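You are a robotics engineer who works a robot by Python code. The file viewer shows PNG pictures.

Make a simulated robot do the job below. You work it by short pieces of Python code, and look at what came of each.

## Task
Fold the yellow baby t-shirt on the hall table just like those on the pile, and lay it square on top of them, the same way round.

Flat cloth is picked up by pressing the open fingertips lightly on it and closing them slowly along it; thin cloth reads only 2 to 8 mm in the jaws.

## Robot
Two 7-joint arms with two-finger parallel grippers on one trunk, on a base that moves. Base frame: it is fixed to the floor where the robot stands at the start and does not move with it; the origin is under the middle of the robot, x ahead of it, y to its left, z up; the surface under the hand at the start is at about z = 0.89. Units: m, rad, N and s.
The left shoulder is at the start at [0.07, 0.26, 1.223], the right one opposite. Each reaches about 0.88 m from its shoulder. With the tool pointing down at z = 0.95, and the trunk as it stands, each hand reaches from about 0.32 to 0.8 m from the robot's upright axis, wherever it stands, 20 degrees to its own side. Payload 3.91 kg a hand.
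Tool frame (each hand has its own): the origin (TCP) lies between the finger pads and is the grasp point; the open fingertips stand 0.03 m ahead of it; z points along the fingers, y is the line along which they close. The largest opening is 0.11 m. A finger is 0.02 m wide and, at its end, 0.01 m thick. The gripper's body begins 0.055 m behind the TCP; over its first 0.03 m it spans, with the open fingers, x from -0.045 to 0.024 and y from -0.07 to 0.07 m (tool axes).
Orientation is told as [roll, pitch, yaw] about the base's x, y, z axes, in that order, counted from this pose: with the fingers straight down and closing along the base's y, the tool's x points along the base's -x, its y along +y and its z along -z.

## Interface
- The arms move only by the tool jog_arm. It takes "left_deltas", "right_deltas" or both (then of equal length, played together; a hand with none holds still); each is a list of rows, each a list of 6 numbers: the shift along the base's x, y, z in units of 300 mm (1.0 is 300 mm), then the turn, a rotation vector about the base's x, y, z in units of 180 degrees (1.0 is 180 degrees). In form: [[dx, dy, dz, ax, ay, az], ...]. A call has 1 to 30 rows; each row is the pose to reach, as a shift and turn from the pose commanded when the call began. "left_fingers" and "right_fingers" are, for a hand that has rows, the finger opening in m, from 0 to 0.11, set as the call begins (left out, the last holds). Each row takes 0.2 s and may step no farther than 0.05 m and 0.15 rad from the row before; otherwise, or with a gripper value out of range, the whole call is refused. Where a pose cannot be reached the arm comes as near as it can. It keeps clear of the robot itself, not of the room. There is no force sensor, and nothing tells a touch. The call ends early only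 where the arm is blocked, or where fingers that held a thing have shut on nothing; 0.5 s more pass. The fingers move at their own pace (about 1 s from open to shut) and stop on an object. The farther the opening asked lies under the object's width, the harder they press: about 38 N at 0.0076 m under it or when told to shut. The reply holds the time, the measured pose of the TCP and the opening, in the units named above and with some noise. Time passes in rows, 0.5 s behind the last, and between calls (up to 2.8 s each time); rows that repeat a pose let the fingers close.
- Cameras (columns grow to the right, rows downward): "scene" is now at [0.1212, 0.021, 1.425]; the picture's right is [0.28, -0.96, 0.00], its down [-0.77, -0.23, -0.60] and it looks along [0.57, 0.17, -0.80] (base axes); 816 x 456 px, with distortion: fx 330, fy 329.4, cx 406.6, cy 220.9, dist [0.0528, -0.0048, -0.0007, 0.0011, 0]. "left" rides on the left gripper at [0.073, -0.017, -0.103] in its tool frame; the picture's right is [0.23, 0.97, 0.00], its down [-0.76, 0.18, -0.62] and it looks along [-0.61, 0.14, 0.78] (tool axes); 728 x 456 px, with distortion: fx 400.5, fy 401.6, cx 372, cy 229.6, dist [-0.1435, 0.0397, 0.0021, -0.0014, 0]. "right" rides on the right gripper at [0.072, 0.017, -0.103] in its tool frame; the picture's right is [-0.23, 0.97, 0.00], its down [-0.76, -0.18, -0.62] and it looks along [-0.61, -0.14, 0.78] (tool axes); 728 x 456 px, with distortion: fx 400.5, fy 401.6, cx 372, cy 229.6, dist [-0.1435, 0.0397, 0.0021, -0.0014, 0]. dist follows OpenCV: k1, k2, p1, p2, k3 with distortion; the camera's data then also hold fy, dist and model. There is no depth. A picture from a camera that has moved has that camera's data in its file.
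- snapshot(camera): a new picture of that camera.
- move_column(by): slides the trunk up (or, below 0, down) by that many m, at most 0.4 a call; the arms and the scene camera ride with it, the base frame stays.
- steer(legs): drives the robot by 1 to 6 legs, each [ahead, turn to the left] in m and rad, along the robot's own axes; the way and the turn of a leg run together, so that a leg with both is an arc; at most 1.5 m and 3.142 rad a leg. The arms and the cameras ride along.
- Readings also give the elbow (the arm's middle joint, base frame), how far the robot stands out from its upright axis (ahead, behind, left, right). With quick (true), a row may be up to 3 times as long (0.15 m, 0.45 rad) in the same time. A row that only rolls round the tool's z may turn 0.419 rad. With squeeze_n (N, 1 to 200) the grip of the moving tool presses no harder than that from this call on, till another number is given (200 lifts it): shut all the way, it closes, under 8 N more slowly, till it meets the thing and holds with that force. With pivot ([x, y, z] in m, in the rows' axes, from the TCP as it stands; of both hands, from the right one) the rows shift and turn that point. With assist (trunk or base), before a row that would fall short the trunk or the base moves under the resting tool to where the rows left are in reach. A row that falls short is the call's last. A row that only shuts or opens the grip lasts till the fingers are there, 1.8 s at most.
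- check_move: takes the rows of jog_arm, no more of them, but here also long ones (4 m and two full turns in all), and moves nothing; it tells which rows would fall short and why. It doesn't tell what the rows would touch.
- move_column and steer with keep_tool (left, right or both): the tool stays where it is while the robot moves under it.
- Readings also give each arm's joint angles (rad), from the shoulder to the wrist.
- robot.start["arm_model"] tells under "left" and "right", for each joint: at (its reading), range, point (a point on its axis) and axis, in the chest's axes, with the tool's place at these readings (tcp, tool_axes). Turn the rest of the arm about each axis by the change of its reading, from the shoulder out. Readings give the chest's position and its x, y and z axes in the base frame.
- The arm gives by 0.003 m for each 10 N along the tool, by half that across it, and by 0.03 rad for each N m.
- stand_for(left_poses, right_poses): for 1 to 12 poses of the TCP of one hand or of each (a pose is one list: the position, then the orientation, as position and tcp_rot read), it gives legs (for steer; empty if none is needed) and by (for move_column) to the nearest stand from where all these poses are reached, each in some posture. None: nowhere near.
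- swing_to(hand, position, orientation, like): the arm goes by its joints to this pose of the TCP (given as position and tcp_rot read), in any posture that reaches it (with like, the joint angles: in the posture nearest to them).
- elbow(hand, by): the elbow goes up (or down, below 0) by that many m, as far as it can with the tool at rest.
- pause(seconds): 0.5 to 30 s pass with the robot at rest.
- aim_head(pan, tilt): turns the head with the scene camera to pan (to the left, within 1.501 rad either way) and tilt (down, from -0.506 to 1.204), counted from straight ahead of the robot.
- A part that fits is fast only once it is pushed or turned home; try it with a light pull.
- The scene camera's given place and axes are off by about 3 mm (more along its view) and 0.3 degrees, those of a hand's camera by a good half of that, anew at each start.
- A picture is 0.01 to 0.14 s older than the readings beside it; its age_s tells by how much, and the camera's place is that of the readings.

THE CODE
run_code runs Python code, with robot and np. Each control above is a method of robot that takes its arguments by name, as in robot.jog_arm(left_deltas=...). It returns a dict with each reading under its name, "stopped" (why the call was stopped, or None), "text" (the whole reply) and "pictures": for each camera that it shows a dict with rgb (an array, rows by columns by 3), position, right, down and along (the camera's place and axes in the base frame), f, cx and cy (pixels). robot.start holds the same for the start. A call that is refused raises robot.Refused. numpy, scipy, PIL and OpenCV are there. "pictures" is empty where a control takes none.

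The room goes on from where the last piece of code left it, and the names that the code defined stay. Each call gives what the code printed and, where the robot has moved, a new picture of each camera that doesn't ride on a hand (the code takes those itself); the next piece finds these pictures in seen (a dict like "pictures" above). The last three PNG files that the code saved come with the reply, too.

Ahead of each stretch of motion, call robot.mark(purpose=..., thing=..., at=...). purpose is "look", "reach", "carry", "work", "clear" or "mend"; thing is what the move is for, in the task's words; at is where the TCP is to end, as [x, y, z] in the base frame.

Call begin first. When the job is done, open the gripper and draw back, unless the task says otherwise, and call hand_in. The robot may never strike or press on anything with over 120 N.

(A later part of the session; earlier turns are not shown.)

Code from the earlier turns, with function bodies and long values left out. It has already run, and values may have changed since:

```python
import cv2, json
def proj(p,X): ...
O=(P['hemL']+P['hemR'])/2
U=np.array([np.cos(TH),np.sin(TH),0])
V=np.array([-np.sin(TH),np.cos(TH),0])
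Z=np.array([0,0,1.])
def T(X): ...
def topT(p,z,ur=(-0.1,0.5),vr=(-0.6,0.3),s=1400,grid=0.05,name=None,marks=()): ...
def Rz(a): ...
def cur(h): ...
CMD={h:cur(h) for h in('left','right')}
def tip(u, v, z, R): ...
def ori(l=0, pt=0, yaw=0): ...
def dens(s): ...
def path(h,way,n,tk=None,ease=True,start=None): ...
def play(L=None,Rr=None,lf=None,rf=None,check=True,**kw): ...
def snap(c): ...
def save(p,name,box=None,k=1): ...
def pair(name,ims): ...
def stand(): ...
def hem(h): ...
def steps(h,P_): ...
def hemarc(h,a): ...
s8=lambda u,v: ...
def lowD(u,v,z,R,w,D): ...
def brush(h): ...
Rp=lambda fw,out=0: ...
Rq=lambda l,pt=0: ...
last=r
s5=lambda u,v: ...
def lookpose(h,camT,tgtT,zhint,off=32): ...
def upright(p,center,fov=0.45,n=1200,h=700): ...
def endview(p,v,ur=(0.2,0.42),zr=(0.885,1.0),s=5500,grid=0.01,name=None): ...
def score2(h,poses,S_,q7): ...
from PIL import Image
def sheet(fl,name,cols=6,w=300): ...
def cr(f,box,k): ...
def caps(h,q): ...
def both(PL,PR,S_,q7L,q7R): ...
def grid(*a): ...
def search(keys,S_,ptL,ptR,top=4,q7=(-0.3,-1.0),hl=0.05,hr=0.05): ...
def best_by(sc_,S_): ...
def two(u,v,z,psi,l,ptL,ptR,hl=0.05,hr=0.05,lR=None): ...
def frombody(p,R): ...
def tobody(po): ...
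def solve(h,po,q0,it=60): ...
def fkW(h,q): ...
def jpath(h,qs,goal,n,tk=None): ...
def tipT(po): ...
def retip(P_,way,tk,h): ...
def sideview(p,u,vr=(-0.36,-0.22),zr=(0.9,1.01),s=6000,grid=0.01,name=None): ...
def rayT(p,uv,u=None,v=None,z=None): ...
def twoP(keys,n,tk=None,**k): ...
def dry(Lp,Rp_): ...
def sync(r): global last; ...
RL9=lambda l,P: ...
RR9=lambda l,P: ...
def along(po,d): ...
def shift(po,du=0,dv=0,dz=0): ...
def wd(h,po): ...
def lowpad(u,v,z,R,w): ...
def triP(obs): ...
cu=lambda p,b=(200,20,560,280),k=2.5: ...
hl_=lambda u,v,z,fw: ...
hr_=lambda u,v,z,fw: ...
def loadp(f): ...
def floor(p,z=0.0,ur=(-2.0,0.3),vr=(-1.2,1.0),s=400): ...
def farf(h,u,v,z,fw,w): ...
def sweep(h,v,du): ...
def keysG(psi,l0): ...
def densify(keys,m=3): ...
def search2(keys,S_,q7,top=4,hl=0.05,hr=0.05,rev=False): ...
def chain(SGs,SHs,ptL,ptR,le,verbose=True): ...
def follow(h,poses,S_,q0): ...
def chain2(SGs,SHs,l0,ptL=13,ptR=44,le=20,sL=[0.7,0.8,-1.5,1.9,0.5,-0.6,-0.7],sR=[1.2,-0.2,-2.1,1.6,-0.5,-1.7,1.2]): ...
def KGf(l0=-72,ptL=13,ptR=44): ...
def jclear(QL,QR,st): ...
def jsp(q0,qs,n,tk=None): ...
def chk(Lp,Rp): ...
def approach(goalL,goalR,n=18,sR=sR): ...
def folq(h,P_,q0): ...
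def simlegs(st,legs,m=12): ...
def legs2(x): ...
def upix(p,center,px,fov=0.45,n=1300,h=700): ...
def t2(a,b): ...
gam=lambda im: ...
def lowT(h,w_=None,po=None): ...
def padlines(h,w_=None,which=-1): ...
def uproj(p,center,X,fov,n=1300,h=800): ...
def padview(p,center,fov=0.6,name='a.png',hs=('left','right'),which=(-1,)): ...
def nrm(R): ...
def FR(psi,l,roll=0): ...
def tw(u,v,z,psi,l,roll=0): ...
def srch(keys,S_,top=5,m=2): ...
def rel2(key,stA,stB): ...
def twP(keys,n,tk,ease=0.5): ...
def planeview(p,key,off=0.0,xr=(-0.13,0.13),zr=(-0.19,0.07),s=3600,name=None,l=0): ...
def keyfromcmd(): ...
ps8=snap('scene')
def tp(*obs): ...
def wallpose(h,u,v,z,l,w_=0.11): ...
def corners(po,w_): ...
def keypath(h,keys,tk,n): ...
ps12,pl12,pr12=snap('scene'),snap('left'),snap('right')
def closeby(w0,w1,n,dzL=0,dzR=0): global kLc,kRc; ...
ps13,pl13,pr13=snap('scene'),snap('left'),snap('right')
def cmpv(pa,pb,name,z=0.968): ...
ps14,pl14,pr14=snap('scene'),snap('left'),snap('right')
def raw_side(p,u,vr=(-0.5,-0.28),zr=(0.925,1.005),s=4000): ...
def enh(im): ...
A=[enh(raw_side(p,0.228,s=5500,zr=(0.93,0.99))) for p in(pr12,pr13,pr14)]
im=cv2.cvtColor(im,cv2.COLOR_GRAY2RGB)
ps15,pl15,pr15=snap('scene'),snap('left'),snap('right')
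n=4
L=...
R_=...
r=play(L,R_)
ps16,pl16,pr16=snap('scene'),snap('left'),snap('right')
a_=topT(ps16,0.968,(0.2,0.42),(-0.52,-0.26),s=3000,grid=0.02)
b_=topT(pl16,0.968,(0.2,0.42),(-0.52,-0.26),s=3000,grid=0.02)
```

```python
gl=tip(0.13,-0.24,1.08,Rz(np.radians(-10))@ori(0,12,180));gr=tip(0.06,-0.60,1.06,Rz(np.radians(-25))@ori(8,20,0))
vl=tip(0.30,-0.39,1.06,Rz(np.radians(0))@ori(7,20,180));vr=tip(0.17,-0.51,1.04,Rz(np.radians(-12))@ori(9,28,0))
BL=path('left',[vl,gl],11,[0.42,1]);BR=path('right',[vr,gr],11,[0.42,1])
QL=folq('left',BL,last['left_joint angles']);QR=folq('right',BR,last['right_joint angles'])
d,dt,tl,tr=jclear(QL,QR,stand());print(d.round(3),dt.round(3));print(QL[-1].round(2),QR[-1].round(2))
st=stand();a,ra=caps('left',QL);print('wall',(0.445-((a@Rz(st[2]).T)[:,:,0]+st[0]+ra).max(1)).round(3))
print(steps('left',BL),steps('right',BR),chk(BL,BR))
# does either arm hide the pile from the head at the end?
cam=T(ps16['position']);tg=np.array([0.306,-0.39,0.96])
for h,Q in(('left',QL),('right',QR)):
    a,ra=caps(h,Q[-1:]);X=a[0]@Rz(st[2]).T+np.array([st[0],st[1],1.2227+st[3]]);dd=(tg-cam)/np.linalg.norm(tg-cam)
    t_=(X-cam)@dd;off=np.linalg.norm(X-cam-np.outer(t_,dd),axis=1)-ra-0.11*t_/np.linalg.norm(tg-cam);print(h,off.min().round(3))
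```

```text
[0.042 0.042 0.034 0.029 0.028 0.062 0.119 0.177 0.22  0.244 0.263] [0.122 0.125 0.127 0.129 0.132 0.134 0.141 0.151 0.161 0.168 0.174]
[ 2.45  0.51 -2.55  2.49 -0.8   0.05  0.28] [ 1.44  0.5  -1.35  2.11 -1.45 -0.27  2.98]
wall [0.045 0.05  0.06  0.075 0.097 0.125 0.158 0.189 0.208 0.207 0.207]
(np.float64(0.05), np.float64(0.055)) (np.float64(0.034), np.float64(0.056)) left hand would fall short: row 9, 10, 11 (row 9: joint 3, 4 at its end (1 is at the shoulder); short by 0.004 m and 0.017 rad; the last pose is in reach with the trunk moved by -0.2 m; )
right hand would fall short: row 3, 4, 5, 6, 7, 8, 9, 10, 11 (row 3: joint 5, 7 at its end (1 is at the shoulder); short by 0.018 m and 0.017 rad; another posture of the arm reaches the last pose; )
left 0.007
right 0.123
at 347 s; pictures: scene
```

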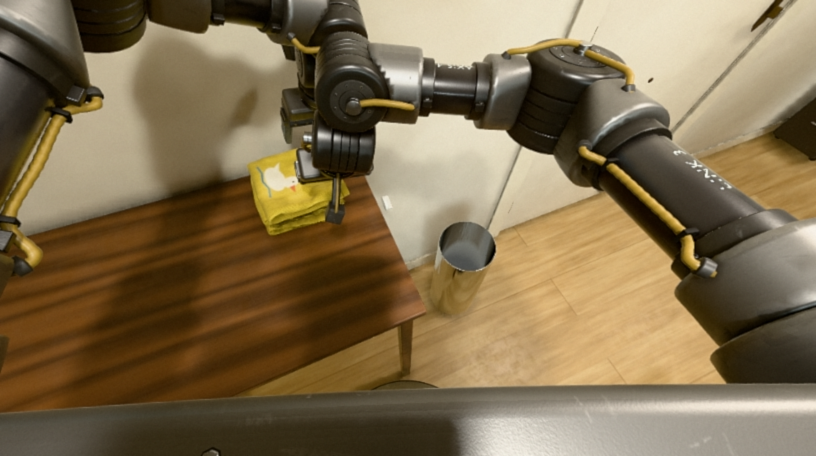

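```python
for ps_ in(25,10):
  for gl_ in((0.21,-0.17,1.06),(0.19,-0.15,1.05)):
    gl=tip(*gl_,Rz(np.radians(0))@ori(-5,18,180));gr=tip(0.10,-0.62,1.04,Rz(np.radians(ps_))@ori(14,18,0))
    vl=tip(0.32,-0.37,1.05,Rz(np.radians(2))@ori(6,21,180));vr=tip(0.185,-0.52,1.025,Rz(np.radians(ps_*0.4))@ori(13,27,0))
    BL=path('left',[vl,gl],12,[0.4,1]);BR=path('right',[vr,gr],12,[0.4,1])
    QL=folq('left',BL,last['left_joint angles']);QR=folq('right',BR,last['right_joint angles'])
    d,dt,tl,tr=jclear(QL,QR,stand());a,ra=caps('left',QL)
    o=[]
    for h,Q in(('left',QL),('right',QR)):
        a2,ra2=caps(h,Q[-1:]);X=a2[0]@Rz(st[2]).T+np.array([st[0],st[1],1.2227+st[3]]);dd=(tg-cam)/np.linalg.norm(tg-cam)
        t_=(X-cam)@dd;o.append((np.linalg.norm(X-cam-np.outer(t_,dd),axis=1)-ra2-0.11*t_/np.linalg.norm(tg-cam)).min().round(3))
    t=chk(BL,BR)
    print(ps_,gl_,'cl %.3f wall %.3f'%(d.min(),(0.445-((a@Rz(st[2]).T)[:,:,0]+st[0]+ra).max(1)).min()),o,steps('left',BL),steps('right',BR),t[:250])
    if 'short' not in t and 'RET' not in globals(): RET=(BL,BR)
```

```text
25 (0.21, -0.17, 1.06) cl 0.041 wall 0.044 [np.float64(0.09), np.float64(0.112)] (np.float64(0.046), np.float64(0.041)) (np.float64(0.029), np.float64(0.082)) every row is in reach
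25 (0.19, -0.15, 1.05) cl 0.042 wall 0.044 [np.float64(0.109), np.float64(0.112)] (np.float64(0.051), np.float64(0.041)) (np.float64(0.029), np.float64(0.082)) left hand would fall short: row 11, 12 (row 11: joint 3, 4 at its end (1 is at the shoulder); short by 0.013 m and 0.017 rad; the last pose is in reach with the trunk moved by 0.05 m; )
10 (0.21, -0.17, 1.06) cl 0.042 wall 0.044 [np.float64(0.09), np.float64(0.105)] (np.float64(0.046), np.float64(0.041)) (np.float64(0.029), np.float64(0.054)) every row is in reach
10 (0.19, -0.15, 1.05) cl 0.042 wall 0.044 [np.float64(0.109), np.float64(0.105)] (np.float64(0.051), np.float64(0.041)) (np.float64(0.029), np.float64(0.054)) left hand would fall short: row 11, 12 (row 11: joint 3, 4 at its end (1 is at the shoulder); short by 0.013 m and 0.017 rad; the last pose is in reach with the trunk moved by 0.05 m; )
at 347 s; pictures: scene
```

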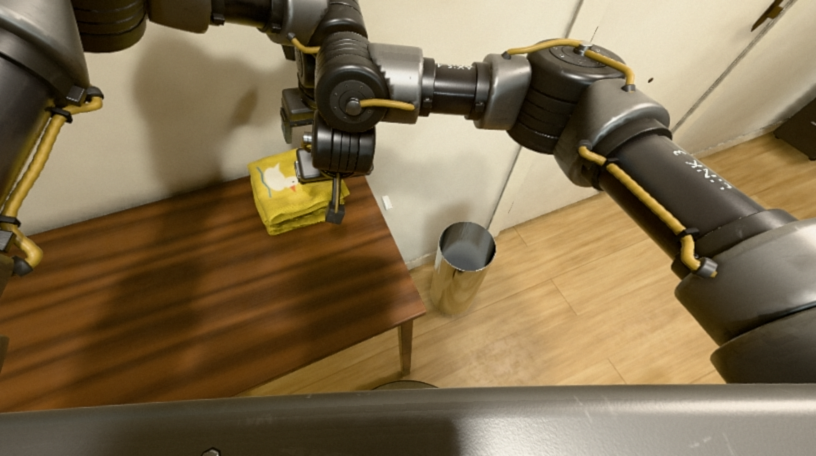

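```python
BL,BR=RET
robot.mark(purpose='clear',thing='folded yellow t-shirt on the pile',at=[float(x) for x in BL[-1][0]])
r=play(BL,BR,squeeze_n=200)
ps17,pl17,pr17=snap('scene'),snap('left'),snap('right')
a_=topT(ps8,0.947,(0.18,0.42),(-0.52,-0.26),s=3000,grid=0.02);b_=topT(ps17,0.97,(0.18,0.42),(-0.52,-0.26),s=3000,grid=0.02)
Image.fromarray(np.hstack([a_,b_])).save('a.png');save(ps17,'b.png',(235,130,375,245),8)
pair('c.png',[pl17['rgb'],pr17['rgb']])
```

```text
t=350.2 stopped=None
  left tipT [ 0.2099 -0.1717  1.0601] w 0.0908 err_mm [-0.1 -1.7  0.1] rot_err 0.001 q [ 2.3   1.05 -2.38  2.51 -1.17 -0.24  0.14]
  right tipT [ 0.099  -0.6217  1.0396] w 0.0894 err_mm [-1.  -1.8 -0.4] rot_err 0.002 q [ 1.57  0.53 -1.53  2.06 -1.21 -0.01  2.34]
at 350 s; pictures: scene, a.png, b.png, c.png
```

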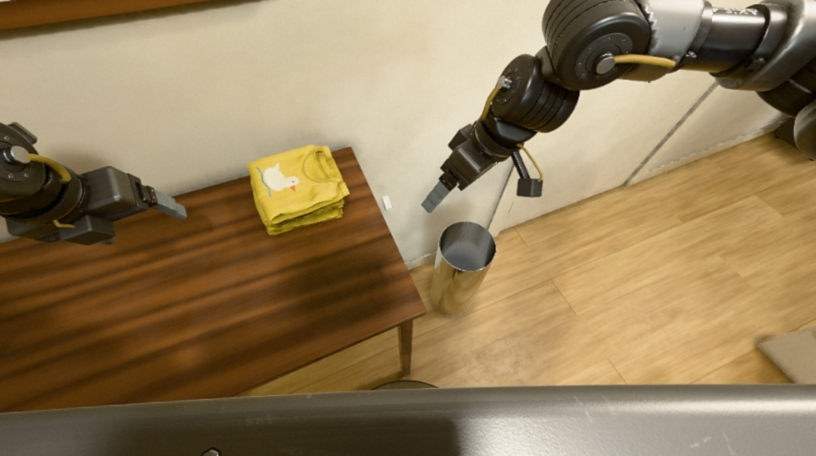

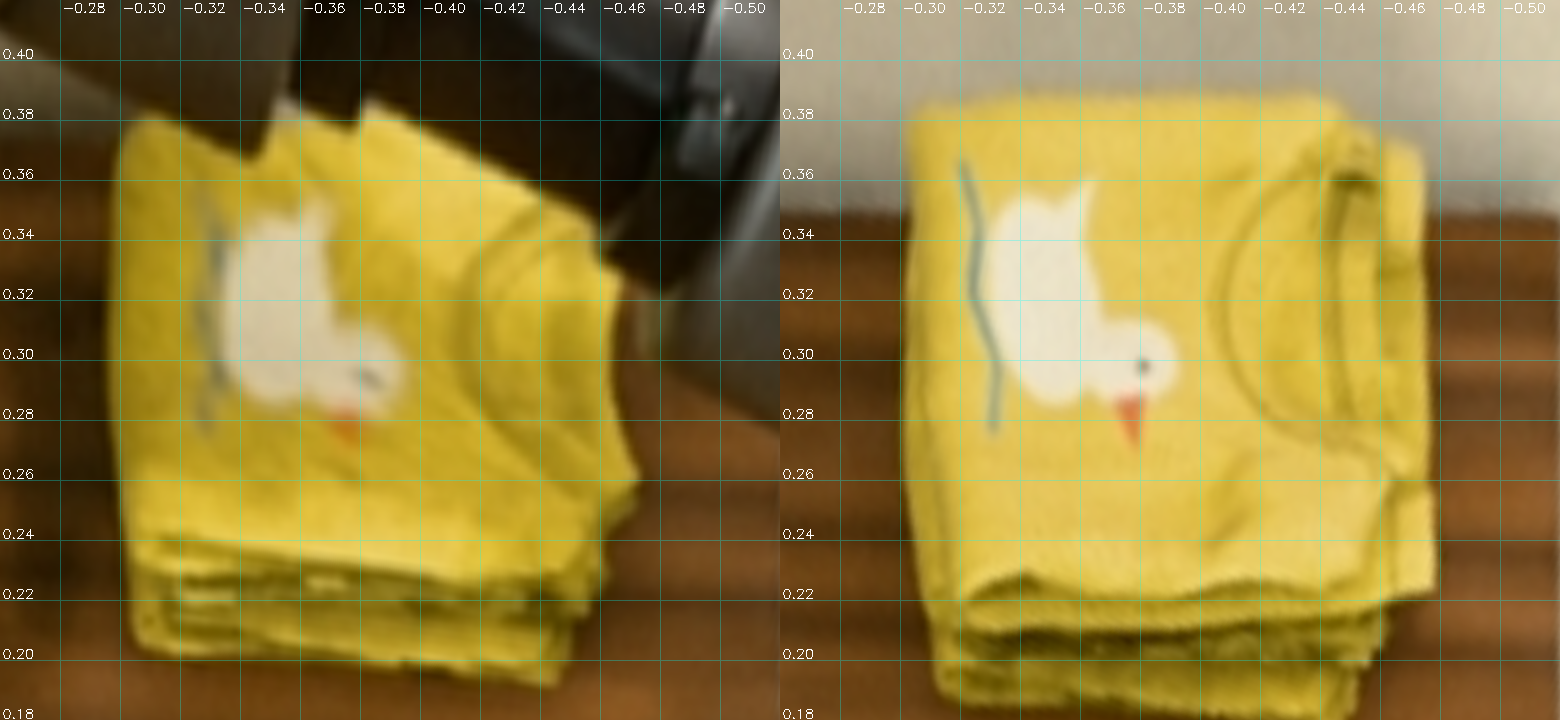

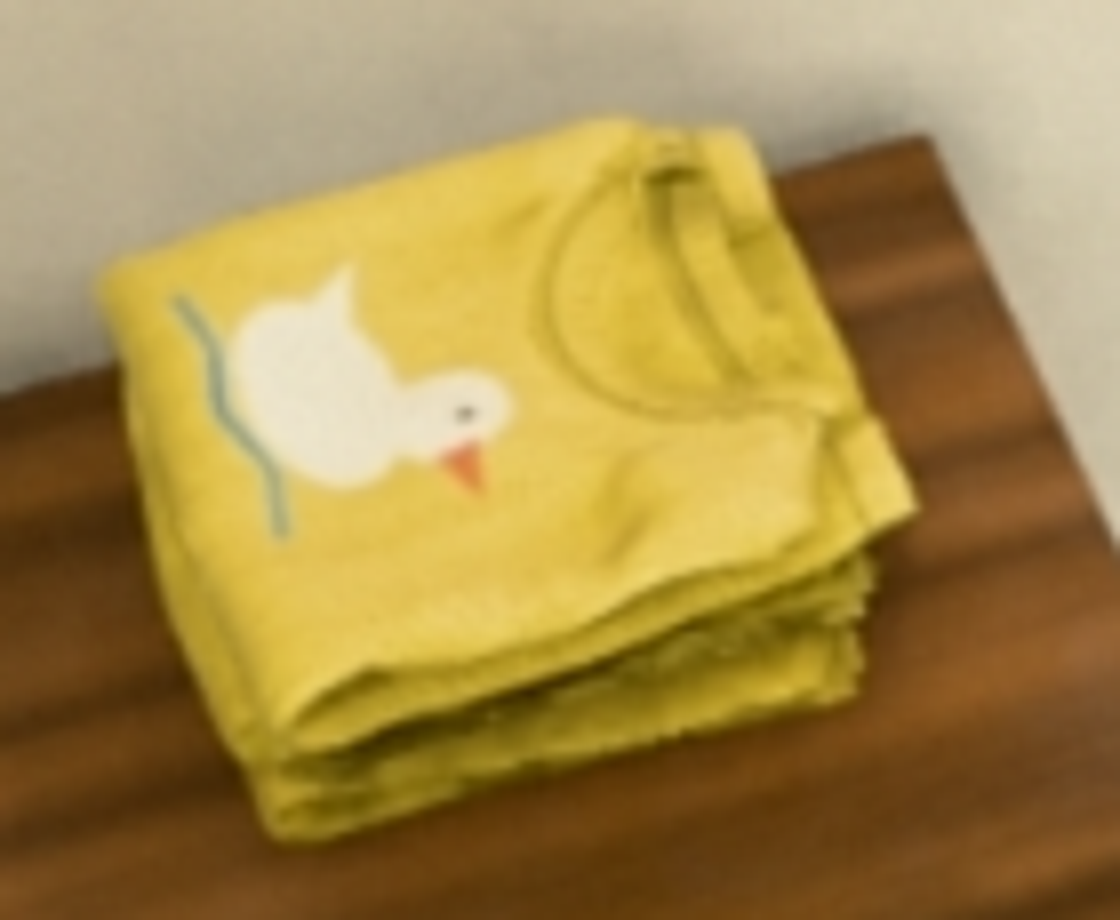

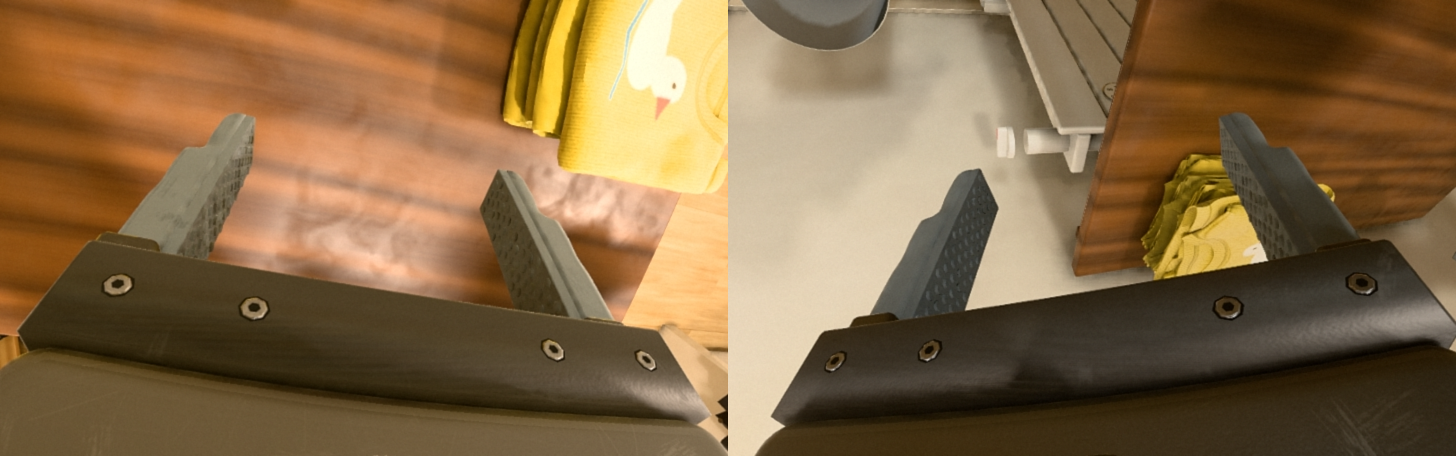

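Request:
hand_in()

```text
Handed in.
```

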